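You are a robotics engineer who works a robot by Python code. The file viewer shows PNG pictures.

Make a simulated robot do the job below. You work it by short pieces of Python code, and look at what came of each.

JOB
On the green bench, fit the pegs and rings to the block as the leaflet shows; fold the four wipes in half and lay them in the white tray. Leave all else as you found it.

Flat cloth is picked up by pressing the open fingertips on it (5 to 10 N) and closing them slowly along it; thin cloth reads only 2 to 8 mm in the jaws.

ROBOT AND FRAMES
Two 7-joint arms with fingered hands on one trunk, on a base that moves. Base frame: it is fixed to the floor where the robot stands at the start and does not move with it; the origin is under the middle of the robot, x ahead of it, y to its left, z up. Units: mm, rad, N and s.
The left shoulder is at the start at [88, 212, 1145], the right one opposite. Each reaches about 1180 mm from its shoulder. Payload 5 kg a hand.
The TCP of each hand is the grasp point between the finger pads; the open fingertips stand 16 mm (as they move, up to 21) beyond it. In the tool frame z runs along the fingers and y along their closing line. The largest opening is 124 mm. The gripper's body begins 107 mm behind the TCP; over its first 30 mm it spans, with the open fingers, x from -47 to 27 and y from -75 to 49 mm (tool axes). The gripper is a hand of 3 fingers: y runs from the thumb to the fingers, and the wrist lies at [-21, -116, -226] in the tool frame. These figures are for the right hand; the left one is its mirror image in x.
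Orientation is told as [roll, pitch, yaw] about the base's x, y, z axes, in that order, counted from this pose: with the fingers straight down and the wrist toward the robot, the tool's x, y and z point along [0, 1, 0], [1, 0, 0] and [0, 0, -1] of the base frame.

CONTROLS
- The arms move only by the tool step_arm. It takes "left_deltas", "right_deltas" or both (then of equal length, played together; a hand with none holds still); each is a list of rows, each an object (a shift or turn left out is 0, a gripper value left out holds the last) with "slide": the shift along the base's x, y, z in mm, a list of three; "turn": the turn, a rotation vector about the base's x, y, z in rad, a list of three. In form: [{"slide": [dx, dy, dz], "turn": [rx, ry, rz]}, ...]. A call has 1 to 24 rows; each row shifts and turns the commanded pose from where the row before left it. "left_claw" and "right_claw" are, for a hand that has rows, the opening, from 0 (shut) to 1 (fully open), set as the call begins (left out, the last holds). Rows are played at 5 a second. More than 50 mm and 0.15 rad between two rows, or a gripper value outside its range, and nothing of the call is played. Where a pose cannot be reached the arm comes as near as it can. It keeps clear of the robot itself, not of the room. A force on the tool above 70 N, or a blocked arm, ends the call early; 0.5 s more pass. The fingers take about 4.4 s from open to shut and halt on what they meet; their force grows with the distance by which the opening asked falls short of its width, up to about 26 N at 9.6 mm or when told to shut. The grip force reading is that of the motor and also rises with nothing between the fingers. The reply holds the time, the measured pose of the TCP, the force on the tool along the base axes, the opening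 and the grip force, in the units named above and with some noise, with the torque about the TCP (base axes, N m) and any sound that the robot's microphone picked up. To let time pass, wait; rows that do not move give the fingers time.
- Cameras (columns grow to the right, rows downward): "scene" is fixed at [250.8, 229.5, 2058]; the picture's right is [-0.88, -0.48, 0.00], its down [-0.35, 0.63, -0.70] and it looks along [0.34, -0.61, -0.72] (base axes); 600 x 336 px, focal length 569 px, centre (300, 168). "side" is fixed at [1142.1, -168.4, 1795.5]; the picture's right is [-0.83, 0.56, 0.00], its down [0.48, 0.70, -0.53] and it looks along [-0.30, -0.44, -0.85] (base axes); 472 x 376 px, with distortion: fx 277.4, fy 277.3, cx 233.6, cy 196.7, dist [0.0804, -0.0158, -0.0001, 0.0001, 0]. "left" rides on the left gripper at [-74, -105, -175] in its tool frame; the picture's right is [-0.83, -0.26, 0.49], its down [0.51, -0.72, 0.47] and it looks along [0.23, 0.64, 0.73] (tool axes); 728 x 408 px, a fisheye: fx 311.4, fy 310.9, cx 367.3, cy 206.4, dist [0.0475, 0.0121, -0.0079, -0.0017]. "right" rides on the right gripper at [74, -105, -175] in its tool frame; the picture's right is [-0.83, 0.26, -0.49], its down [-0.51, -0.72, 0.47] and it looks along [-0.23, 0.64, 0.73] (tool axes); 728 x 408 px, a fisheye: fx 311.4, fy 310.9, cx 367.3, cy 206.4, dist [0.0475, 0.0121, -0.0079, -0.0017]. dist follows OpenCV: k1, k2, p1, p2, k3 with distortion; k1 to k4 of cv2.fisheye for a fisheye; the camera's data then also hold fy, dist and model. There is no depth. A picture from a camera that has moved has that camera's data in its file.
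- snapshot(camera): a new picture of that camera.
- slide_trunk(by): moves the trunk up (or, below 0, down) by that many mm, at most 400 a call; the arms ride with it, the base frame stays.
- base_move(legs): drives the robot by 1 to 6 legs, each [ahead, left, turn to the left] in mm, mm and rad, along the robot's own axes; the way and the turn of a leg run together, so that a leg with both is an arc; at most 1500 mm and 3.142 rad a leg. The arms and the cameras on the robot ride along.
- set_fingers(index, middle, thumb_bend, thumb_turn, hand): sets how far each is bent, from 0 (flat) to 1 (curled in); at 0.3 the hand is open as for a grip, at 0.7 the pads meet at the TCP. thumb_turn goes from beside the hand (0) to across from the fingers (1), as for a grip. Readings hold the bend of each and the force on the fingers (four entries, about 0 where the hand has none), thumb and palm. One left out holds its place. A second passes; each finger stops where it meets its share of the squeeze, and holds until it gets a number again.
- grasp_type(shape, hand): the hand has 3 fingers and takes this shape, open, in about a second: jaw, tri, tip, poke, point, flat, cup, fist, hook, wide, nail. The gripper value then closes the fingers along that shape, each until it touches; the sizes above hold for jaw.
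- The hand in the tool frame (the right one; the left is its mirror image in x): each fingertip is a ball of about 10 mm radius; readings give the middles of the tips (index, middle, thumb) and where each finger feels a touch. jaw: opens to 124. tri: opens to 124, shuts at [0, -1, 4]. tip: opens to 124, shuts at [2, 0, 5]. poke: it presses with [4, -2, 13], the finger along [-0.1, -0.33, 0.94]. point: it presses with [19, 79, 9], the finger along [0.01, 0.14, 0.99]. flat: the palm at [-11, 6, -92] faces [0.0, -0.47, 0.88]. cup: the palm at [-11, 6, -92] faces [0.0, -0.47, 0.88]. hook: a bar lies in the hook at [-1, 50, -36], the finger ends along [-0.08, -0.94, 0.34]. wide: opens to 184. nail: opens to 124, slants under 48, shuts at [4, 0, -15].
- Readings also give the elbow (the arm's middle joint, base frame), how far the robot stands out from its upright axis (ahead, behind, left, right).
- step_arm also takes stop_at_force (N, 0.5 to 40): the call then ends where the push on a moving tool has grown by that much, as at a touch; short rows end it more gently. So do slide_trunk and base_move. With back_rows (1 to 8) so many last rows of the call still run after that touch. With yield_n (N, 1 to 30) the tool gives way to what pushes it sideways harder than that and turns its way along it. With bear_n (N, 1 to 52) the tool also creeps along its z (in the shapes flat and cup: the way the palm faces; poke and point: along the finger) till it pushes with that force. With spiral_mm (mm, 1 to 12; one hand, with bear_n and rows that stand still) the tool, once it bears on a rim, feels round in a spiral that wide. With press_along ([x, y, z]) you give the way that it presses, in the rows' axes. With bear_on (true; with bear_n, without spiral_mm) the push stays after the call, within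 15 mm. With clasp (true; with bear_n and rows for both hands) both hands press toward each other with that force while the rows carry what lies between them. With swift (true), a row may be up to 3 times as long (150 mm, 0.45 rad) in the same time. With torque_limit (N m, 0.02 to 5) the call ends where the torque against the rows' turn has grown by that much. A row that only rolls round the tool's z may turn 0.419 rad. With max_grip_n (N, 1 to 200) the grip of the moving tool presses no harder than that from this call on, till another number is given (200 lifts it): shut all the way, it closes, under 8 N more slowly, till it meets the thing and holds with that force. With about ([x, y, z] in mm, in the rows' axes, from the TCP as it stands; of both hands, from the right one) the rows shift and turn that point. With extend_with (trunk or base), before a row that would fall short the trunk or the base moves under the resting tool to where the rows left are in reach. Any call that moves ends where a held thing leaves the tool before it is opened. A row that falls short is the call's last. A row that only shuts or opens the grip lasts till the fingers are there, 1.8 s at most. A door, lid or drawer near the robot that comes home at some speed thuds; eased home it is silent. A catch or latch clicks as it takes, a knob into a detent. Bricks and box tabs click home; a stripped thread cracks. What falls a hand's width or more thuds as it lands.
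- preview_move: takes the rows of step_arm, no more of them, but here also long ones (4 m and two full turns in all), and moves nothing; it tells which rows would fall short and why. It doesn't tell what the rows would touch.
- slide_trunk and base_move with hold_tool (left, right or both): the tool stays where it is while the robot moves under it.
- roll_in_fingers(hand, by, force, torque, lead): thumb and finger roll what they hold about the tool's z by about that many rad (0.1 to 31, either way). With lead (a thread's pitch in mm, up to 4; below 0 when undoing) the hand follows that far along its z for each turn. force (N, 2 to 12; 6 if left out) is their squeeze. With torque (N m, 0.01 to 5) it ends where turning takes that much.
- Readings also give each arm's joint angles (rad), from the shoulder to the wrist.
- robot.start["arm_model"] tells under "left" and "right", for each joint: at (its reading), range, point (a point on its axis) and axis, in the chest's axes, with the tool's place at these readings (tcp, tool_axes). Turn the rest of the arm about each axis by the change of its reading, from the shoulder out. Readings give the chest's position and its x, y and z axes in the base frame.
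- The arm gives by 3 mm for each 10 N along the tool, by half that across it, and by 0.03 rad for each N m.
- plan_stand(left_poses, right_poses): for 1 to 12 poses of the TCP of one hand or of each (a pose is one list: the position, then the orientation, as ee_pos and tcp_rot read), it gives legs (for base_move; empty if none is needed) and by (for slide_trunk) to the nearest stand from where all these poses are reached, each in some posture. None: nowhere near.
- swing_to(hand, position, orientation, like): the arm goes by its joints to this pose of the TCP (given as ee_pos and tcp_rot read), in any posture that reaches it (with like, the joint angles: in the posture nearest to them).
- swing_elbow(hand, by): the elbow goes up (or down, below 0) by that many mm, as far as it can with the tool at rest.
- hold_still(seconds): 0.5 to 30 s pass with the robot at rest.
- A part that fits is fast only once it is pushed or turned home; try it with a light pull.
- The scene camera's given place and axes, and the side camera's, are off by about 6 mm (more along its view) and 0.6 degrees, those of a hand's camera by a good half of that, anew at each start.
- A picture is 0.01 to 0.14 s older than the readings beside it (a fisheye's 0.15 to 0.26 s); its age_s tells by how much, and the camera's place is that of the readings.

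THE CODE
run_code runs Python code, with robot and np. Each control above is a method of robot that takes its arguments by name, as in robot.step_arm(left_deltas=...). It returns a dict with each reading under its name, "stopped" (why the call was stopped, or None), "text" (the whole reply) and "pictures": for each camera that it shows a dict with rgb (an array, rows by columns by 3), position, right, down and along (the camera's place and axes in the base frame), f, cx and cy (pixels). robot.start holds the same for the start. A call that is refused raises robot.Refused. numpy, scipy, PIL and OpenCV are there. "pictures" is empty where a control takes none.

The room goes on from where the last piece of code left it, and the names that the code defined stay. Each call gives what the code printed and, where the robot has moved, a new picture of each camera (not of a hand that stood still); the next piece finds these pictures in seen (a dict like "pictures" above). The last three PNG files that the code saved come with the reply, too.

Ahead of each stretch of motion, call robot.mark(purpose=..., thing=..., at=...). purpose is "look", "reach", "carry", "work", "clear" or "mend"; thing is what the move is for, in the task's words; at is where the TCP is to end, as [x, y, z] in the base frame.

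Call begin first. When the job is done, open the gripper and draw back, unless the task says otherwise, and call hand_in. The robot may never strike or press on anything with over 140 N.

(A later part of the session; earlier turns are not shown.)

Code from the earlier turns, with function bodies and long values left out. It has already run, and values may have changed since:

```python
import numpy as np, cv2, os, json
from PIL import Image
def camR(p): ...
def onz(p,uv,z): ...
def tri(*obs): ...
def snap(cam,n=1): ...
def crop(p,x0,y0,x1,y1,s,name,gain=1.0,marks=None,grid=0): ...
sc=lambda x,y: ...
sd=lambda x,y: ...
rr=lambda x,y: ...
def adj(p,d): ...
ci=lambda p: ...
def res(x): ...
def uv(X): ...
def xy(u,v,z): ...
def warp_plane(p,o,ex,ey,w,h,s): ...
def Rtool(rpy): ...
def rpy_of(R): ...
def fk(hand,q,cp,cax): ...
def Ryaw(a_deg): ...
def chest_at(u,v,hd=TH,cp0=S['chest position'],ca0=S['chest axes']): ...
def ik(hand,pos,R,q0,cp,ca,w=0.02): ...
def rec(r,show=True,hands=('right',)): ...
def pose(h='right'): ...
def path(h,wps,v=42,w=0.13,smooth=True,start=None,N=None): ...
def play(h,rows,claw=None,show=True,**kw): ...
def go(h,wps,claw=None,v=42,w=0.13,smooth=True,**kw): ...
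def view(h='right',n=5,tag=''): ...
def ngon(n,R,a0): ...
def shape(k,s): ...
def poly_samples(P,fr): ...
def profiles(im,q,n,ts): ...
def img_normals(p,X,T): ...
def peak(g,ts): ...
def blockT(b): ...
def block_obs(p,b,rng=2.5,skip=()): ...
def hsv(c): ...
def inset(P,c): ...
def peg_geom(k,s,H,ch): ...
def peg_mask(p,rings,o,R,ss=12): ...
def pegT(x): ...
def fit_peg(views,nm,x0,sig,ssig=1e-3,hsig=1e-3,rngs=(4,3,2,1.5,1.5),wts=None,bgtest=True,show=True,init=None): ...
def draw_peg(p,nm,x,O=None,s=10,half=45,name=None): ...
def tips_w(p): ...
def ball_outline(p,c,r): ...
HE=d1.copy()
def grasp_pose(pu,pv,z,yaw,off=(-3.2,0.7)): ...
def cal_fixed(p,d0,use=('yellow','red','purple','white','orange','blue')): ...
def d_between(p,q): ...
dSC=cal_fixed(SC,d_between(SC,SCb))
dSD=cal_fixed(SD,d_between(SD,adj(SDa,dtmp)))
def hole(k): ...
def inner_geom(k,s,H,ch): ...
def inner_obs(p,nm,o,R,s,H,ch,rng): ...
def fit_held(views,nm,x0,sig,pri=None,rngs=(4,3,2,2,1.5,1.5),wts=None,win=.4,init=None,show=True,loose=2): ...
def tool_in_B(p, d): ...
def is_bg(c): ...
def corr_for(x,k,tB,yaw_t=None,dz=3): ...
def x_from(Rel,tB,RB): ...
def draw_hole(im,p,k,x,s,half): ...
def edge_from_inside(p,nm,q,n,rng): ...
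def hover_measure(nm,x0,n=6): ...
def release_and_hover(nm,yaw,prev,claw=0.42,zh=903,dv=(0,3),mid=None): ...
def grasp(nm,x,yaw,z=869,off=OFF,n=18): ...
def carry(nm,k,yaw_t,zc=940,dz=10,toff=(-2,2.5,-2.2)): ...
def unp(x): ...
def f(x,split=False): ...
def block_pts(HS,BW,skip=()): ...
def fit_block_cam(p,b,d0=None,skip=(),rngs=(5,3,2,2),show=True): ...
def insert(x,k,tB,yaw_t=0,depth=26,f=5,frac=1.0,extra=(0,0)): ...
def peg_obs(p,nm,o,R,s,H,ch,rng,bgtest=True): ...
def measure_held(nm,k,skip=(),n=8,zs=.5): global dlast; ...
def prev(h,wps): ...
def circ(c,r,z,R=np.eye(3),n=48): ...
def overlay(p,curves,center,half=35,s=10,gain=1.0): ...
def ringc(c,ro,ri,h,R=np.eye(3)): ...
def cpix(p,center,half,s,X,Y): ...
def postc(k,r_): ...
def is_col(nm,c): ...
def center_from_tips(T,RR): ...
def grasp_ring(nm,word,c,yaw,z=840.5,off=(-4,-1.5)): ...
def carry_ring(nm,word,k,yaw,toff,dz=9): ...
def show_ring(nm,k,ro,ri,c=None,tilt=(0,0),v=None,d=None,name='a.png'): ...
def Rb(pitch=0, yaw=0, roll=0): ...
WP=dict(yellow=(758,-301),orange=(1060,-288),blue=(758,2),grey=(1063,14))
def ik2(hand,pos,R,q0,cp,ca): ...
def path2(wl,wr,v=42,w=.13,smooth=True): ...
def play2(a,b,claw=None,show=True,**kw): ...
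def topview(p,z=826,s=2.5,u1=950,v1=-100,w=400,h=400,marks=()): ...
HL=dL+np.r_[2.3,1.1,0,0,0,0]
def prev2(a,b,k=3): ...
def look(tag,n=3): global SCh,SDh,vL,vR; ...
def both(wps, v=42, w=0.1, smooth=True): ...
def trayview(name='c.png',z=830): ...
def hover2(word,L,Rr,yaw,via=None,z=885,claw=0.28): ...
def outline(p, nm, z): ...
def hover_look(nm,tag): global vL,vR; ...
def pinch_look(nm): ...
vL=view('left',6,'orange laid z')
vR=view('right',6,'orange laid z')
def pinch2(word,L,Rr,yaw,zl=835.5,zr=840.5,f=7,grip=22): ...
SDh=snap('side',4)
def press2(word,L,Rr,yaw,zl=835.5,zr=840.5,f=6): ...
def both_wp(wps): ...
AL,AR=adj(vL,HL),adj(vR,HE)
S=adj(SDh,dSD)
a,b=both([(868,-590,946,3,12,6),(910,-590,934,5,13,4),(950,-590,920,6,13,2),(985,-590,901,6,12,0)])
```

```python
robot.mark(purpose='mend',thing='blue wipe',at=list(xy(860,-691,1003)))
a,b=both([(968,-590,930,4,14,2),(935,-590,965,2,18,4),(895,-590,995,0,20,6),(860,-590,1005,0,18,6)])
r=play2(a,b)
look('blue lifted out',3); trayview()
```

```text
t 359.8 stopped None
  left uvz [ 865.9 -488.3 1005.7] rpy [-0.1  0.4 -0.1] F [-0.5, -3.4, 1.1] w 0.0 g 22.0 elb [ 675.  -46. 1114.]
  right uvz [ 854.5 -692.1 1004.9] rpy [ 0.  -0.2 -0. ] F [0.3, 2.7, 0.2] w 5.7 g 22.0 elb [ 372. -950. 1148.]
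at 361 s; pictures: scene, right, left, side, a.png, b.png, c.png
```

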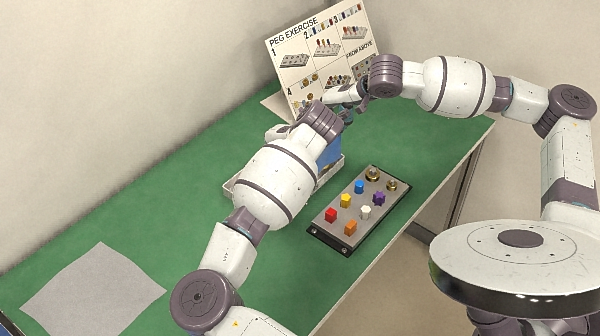

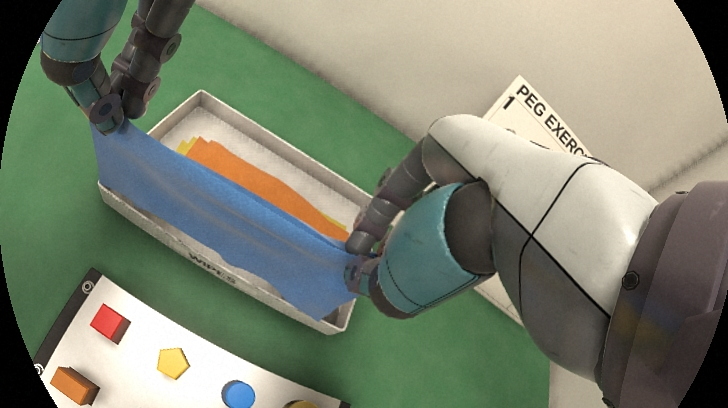

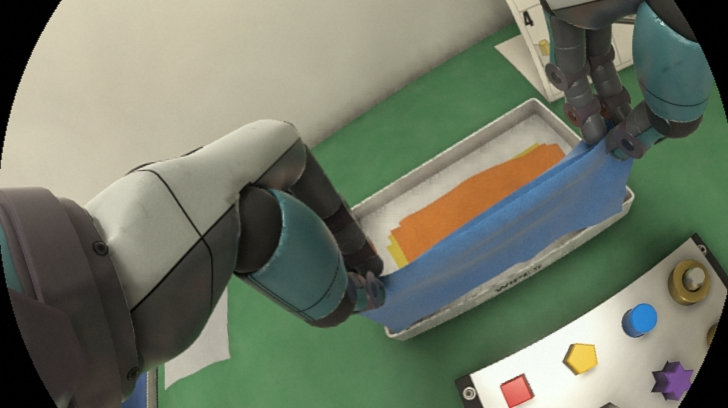

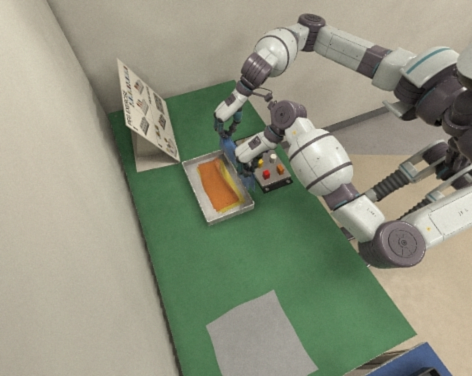

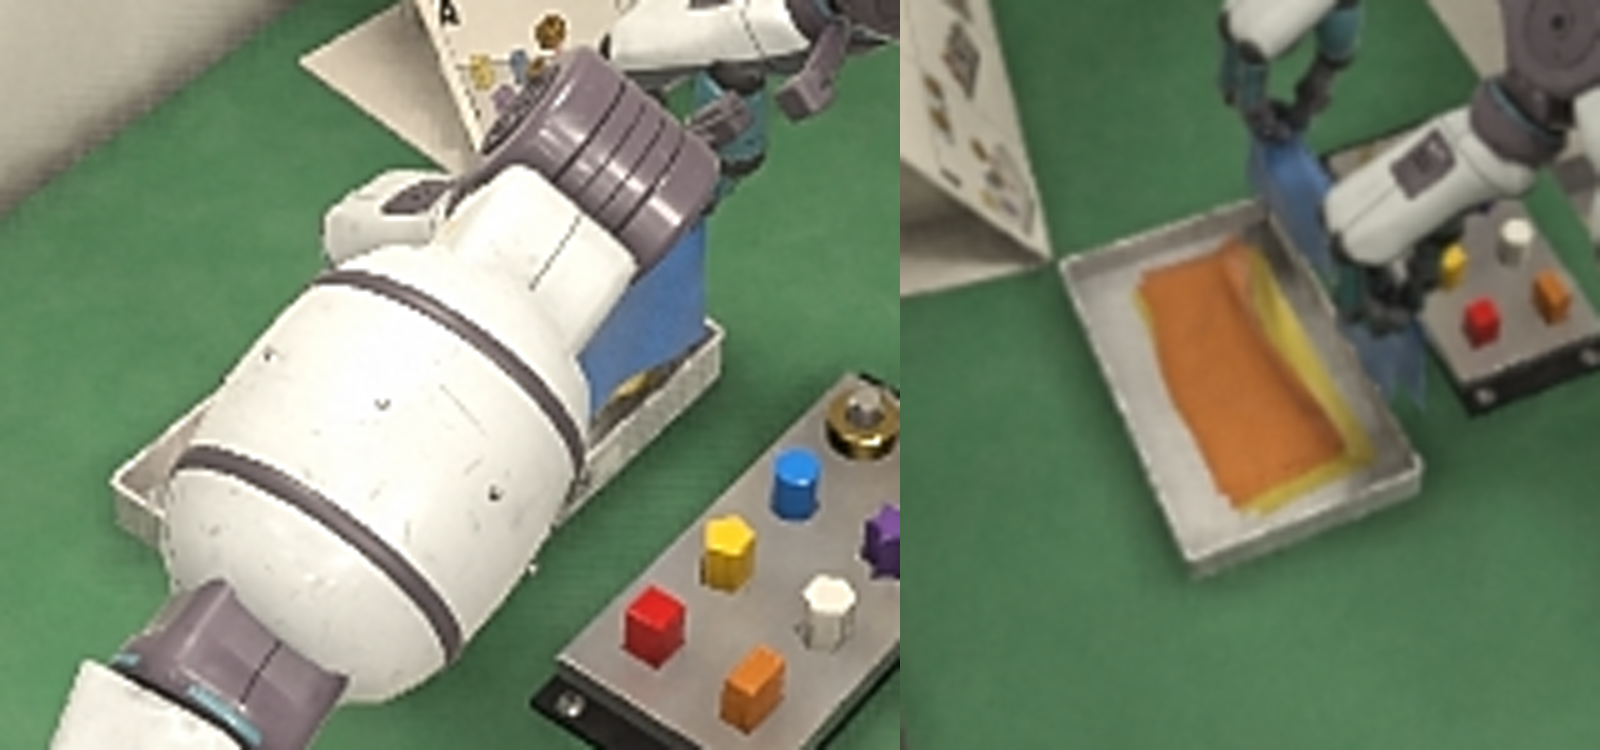

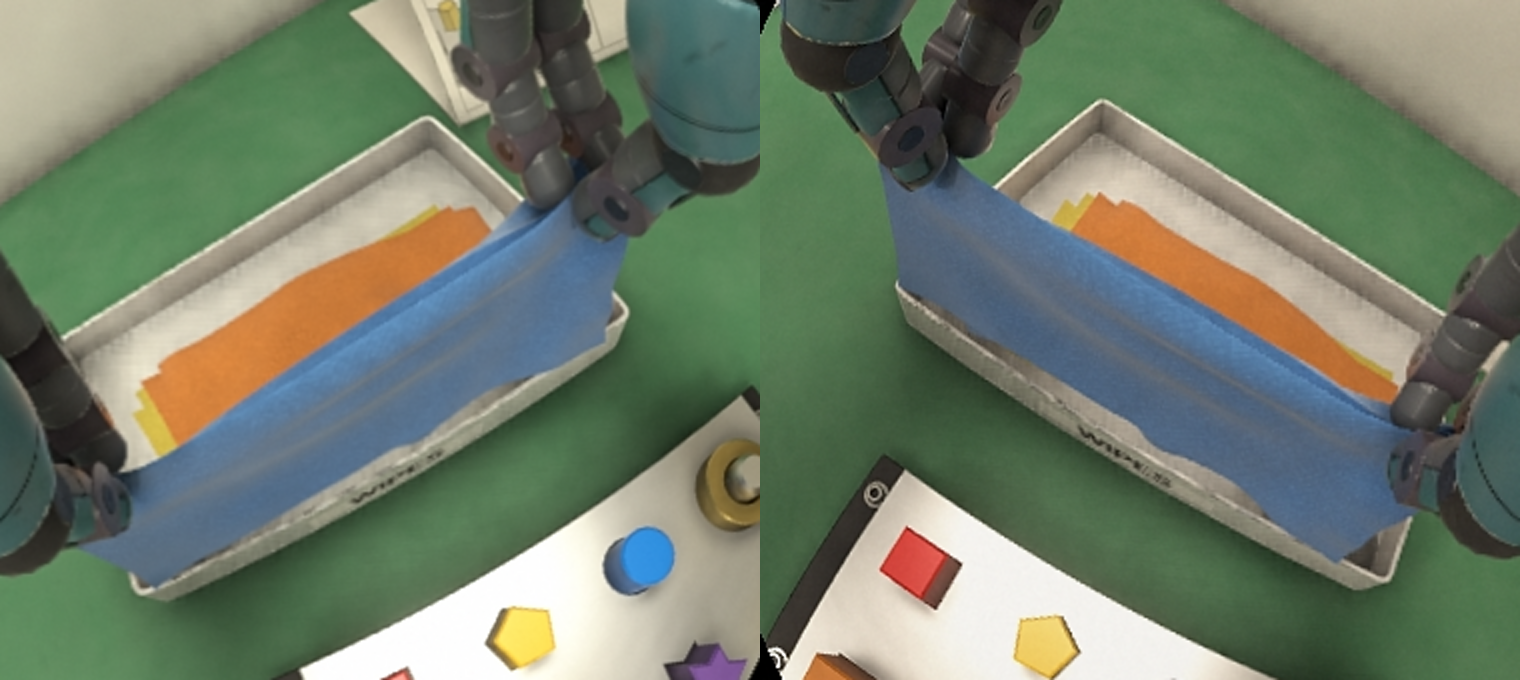

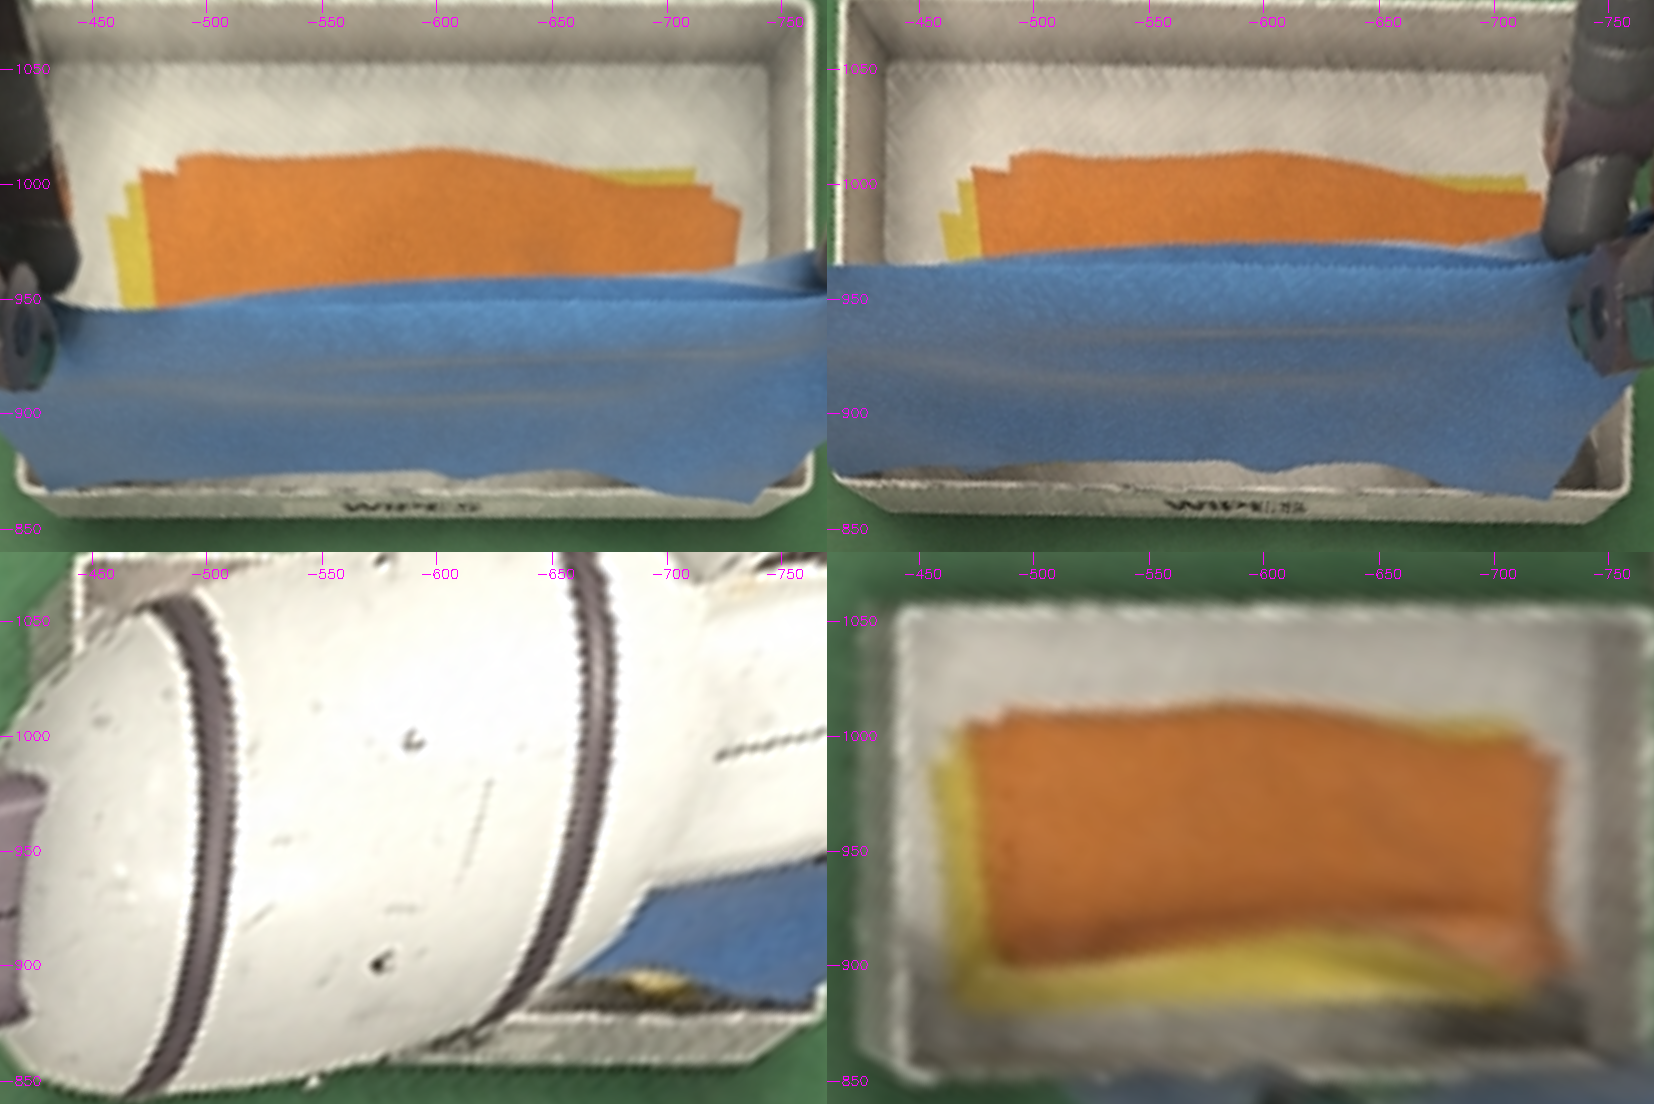

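```python
HOFF=np.array([6,100.8,-1.5])
robot.mark(purpose='carry',thing='blue wipe',at=list(xy(930,-691,862)))
a,b=both([(1000,-590,1008,-10,36,6),(1100,-590,1003,-22,26,6),(1112,-590,965,-24,16,6),(1100,-590,945,-24,12,6),(1075,-590,932,-24,13,4),(1040,-590,922,-24,14,2),(1005,-590,905,-22,14,0),(975,-590,885,-20,13,0),(955,-590,873,-18,12,0)])
prev2(a,b); r=play2(a,b)
look('blue laying3',2); trayview()
```

```text
27 every row is in reach
left fingertips at the last pose, as now bent (base frame): [[851.0, -669.0, 868.0], [853.0, -649.0, 868.0], [836.0, -659.0, 862.0]]
right fingertips at the last pose, as now bent (base frame): [[817.0, -854.0, 876.0], [803.0, -875.0, 871.0], [797.0, -856.0, 872.0]]
t 368.0 stopped None
  left uvz [ 961.4 -489.1  871.4] rpy [  0.2 -18.3   0.1] F [-0.6, -1.3, 1.5] w 0.0 g 22.3 elb [ 664.  -41. 1043.]
  right uvz [ 949.2 -690.7  873.3] rpy [  0.  -18.    0.1] F [0.1, 0.5, -0.1] w 5.1 g 22.3 elb [ 392. -940. 1092.]
at 369 s; pictures: scene, right, left, side, a.png, b.png, c.png
```

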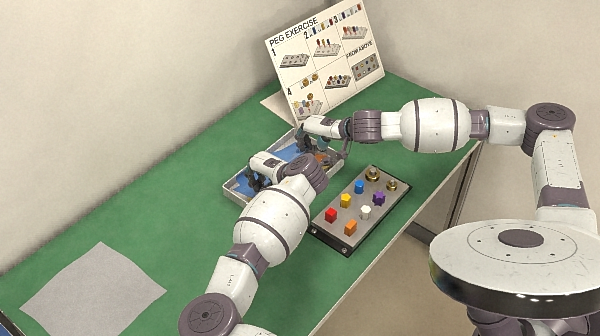

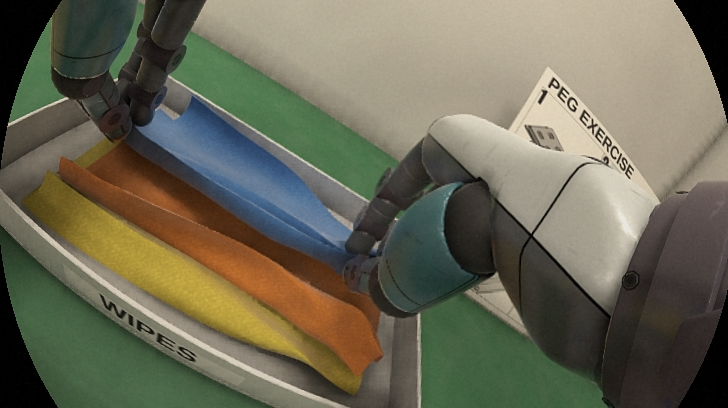

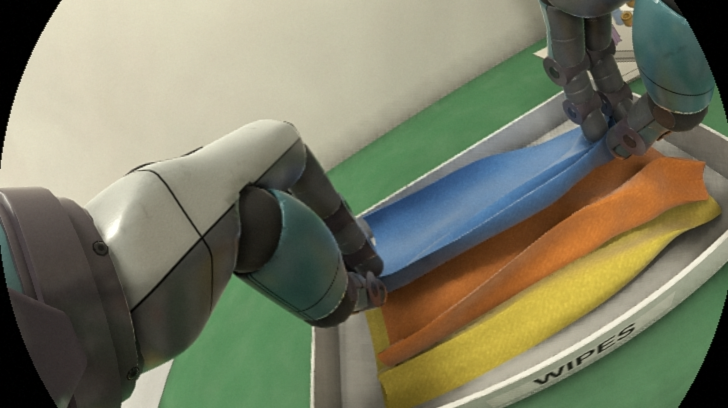

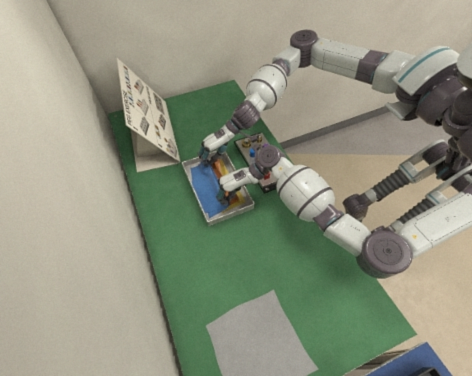

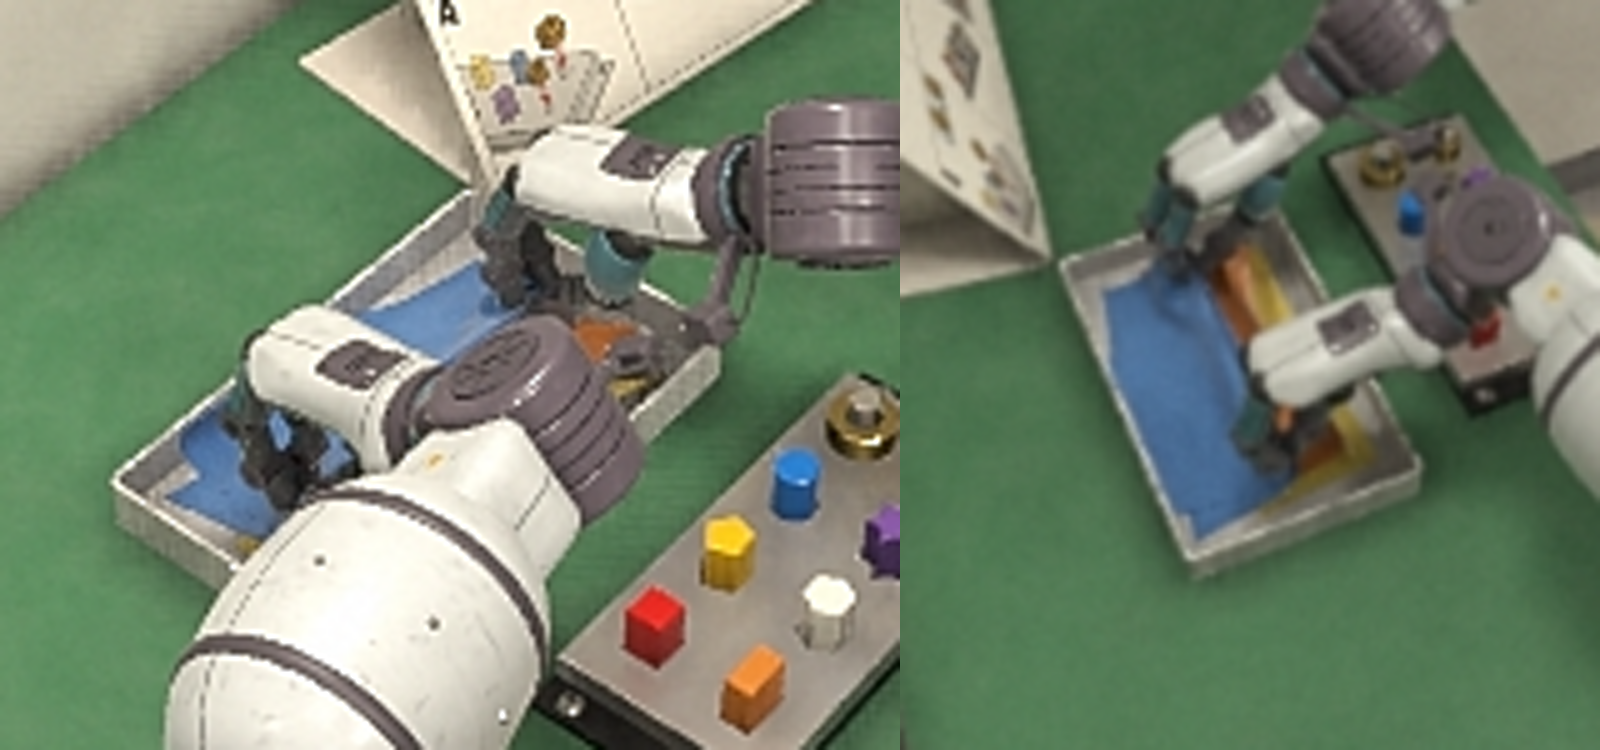

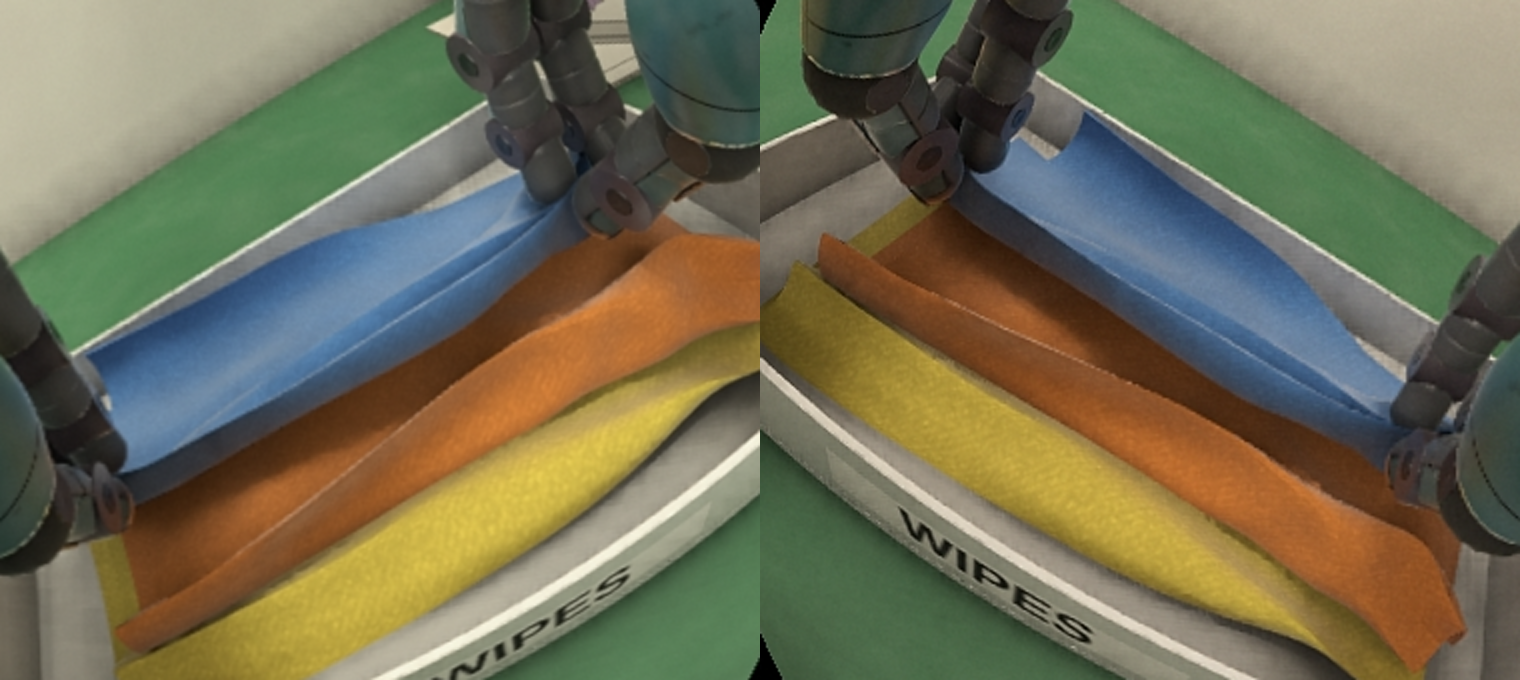

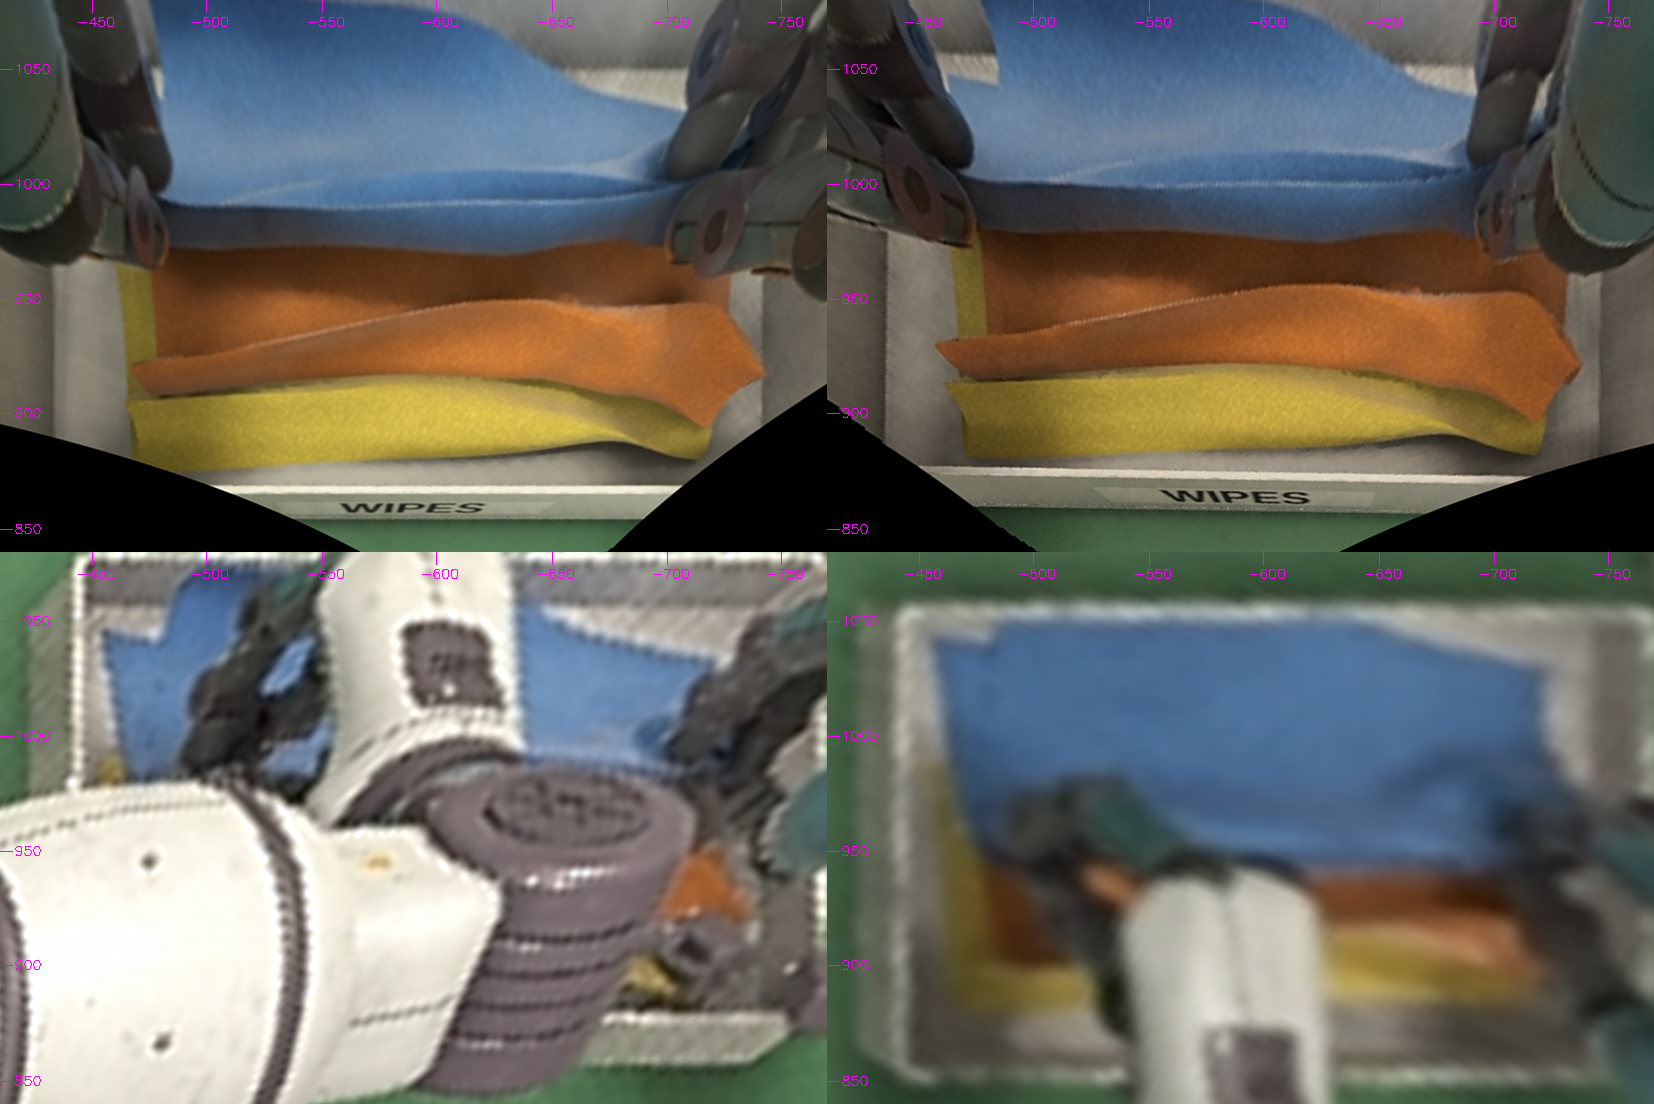

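```python
robot.mark(purpose='mend',thing='orange wipe',at=list(xy(903,-691,863)))
a,b=both([(945,-592,864,-12,8,0),(925,-592,861,-9,7,0),(908,-592,862,-8,7,0)],smooth=False)
r=play2(a,b,stop_at_force=5)
look('orange swept',2); trayview()
```

```text
t 371.3 stopped None
  left uvz [ 914.  -491.4  861. ] rpy [-0.1 -7.9 -0.2] F [0.0, -0.9, 1.2] w 0.0 g 21.6 elb [ 663.  -40. 1037.]
  right uvz [ 901.4 -692.7  864.2] rpy [ 0.1 -7.8 -0.1] F [0.2, 0.7, -0.2] w 5.1 g 21.7 elb [ 379. -945. 1102.]
at 376 s; pictures: scene, right, left, side, a.png, b.png, c.png
```

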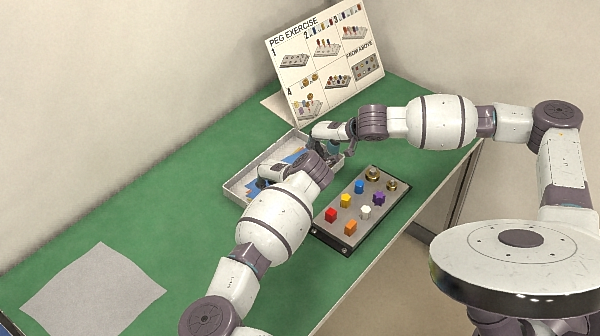

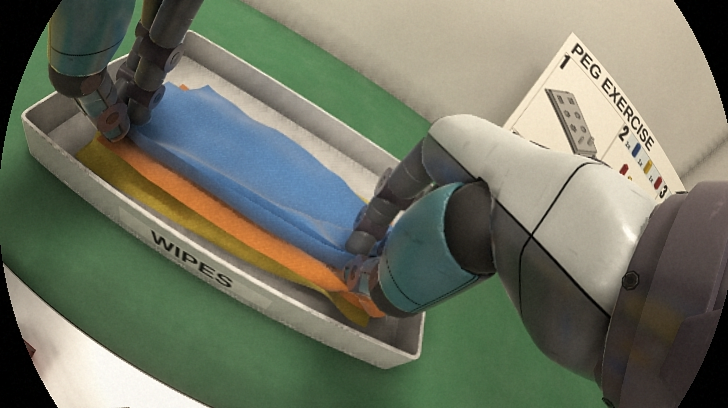

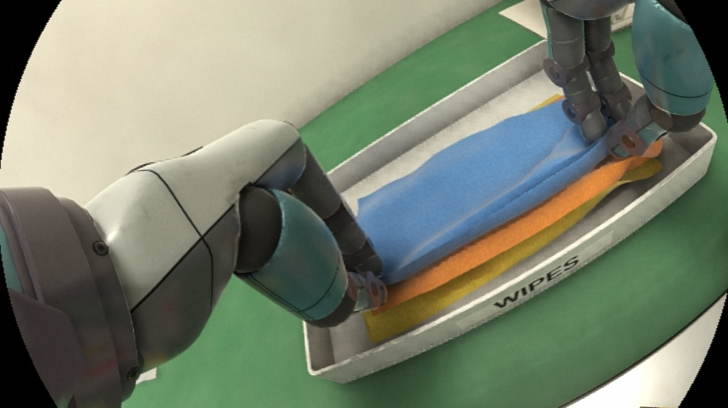

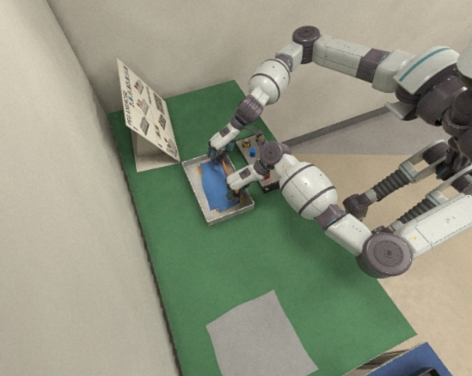

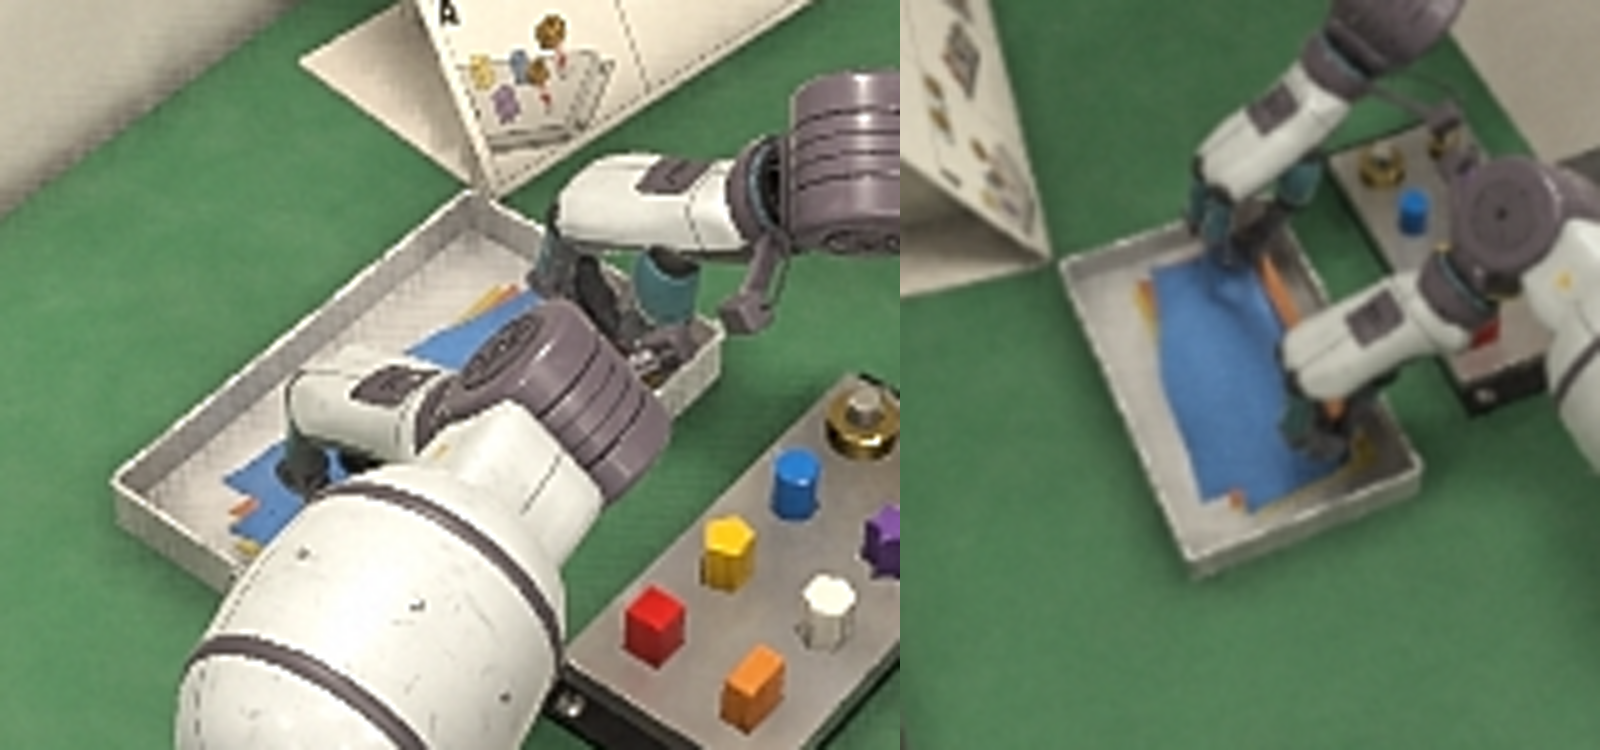

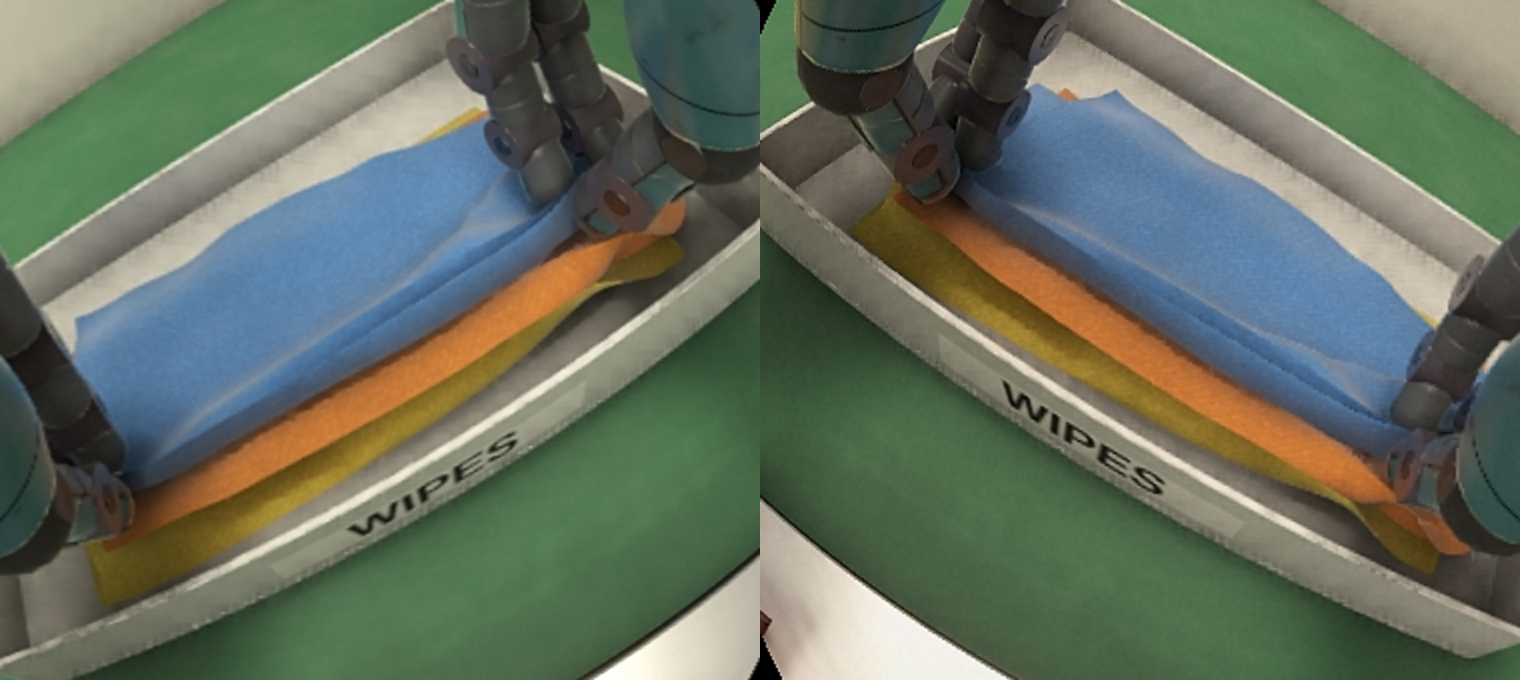

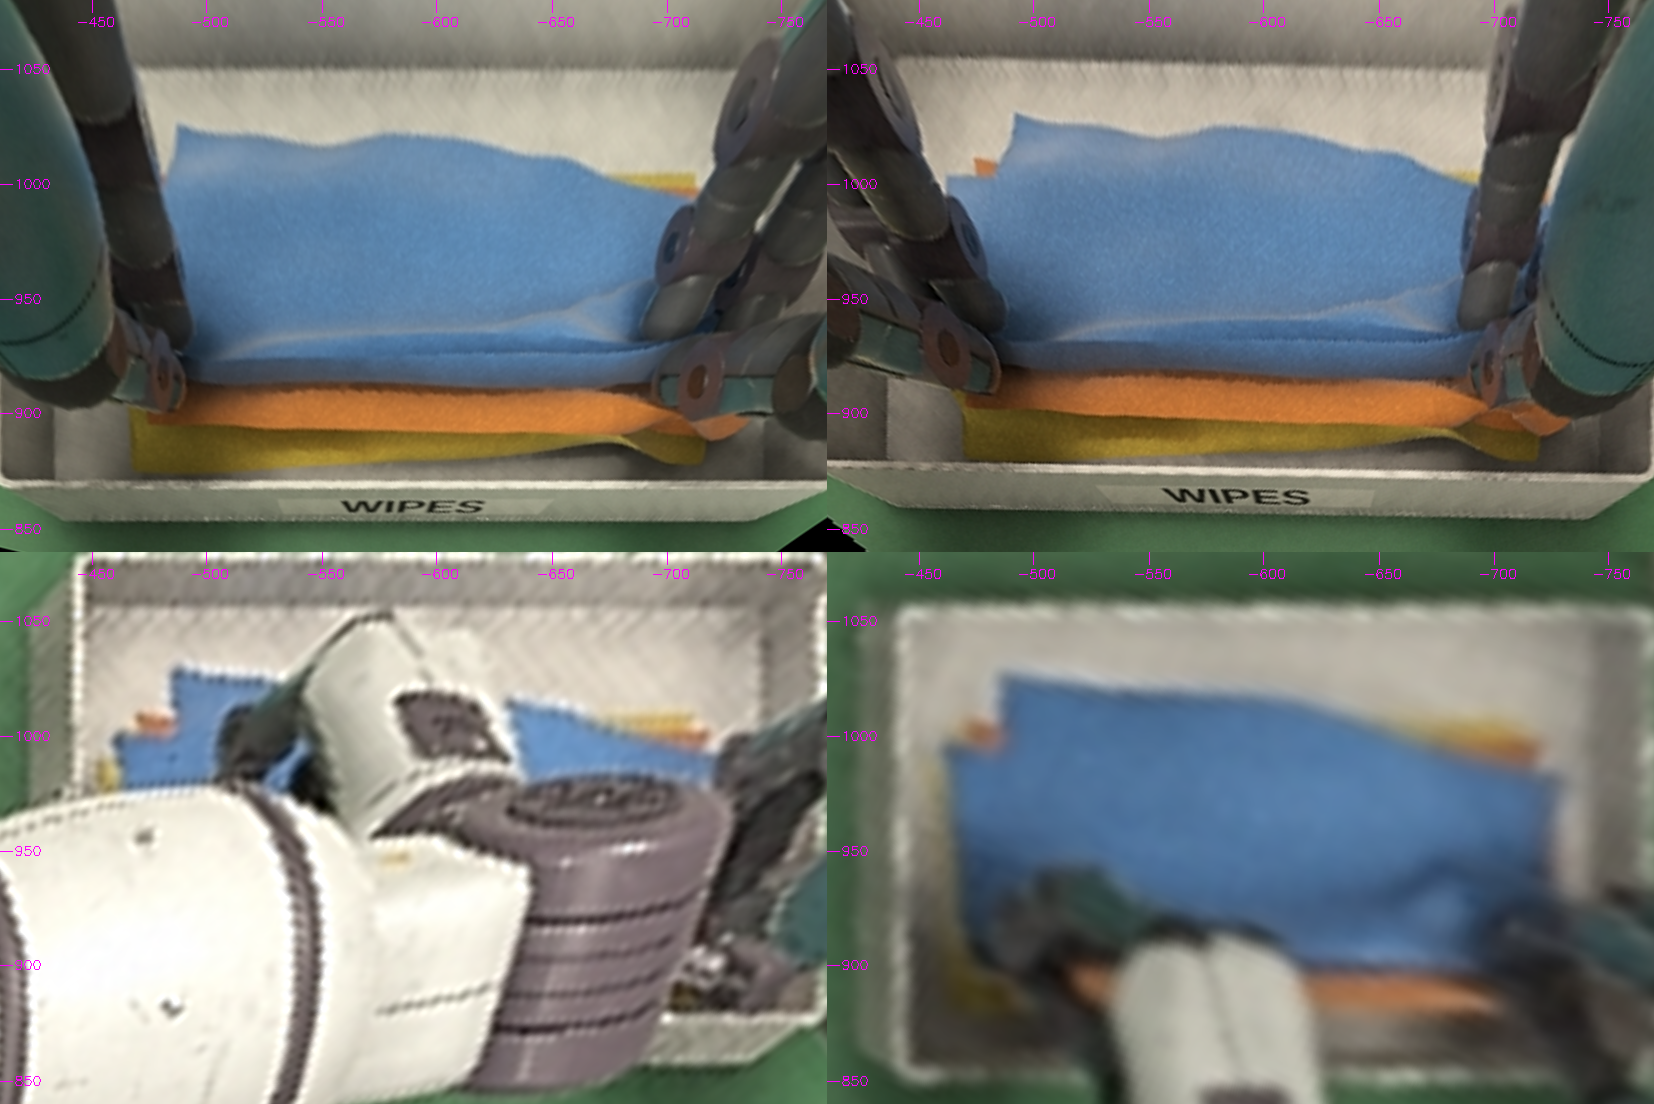

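```python
robot.mark(purpose='mend',thing='blue wipe',at=list(xy(739,-373,852)))
a,b=both([(898,-592,885,-8,12,0),(890,-590,935,-6,18,2),(892,-580,990,-2,22,4),(905,-480,1006,0,36,4),(925,-300,1000,0,38,4),(922,-274,965,0,20,4),(900,-272,935,2,16,2),(850,-272,915,5,18,0),(800,-272,888,8,18,0),(765,-272,865,10,15,0),(748,-272,851,10,10,-2)])
prev2(a,b); r=play2(a,b)
WP['blue']=(800,-272)
hover_look('blue','blue on bench')
SCh=snap('scene',4); SDh=snap('side',4)
Image.fromarray(np.hstack([topview(adj(SCh,dSC),z=832,u1=1080,v1=-410,w=360,h=240,s=2.3),topview(adj(SDh,dSD),z=832,u1=1080,v1=-410,w=360,h=240,s=2.3)])).save('b.png')
```

```text
33 every row is in reach
left fingertips at the last pose, as now bent (base frame): [[707.0, -317.0, 844.0], [709.0, -297.0, 846.0], [691.0, -308.0, 847.0]]
right fingertips at the last pose, as now bent (base frame): [[674.0, -503.0, 847.0], [659.0, -523.0, 848.0], [655.0, -505.0, 852.0]]
t 385.2 stopped None
  left uvz [ 753.9 -171.3  848.9] rpy [ 0.2 10.2  0.3] F [-0.6, -0.9, 1.3] w 0.0 g 22.5 elb [ 517.  257. 1028.]
  right uvz [ 742.9 -373.   852.8] rpy [-0.2  9.9 -0.2] F [0.3, 1.0, 0.1] w 4.8 g 21.9 elb [ 552. -820. 1081.]
at 385 s; pictures: scene, right, left, side, a.png, b.png
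```

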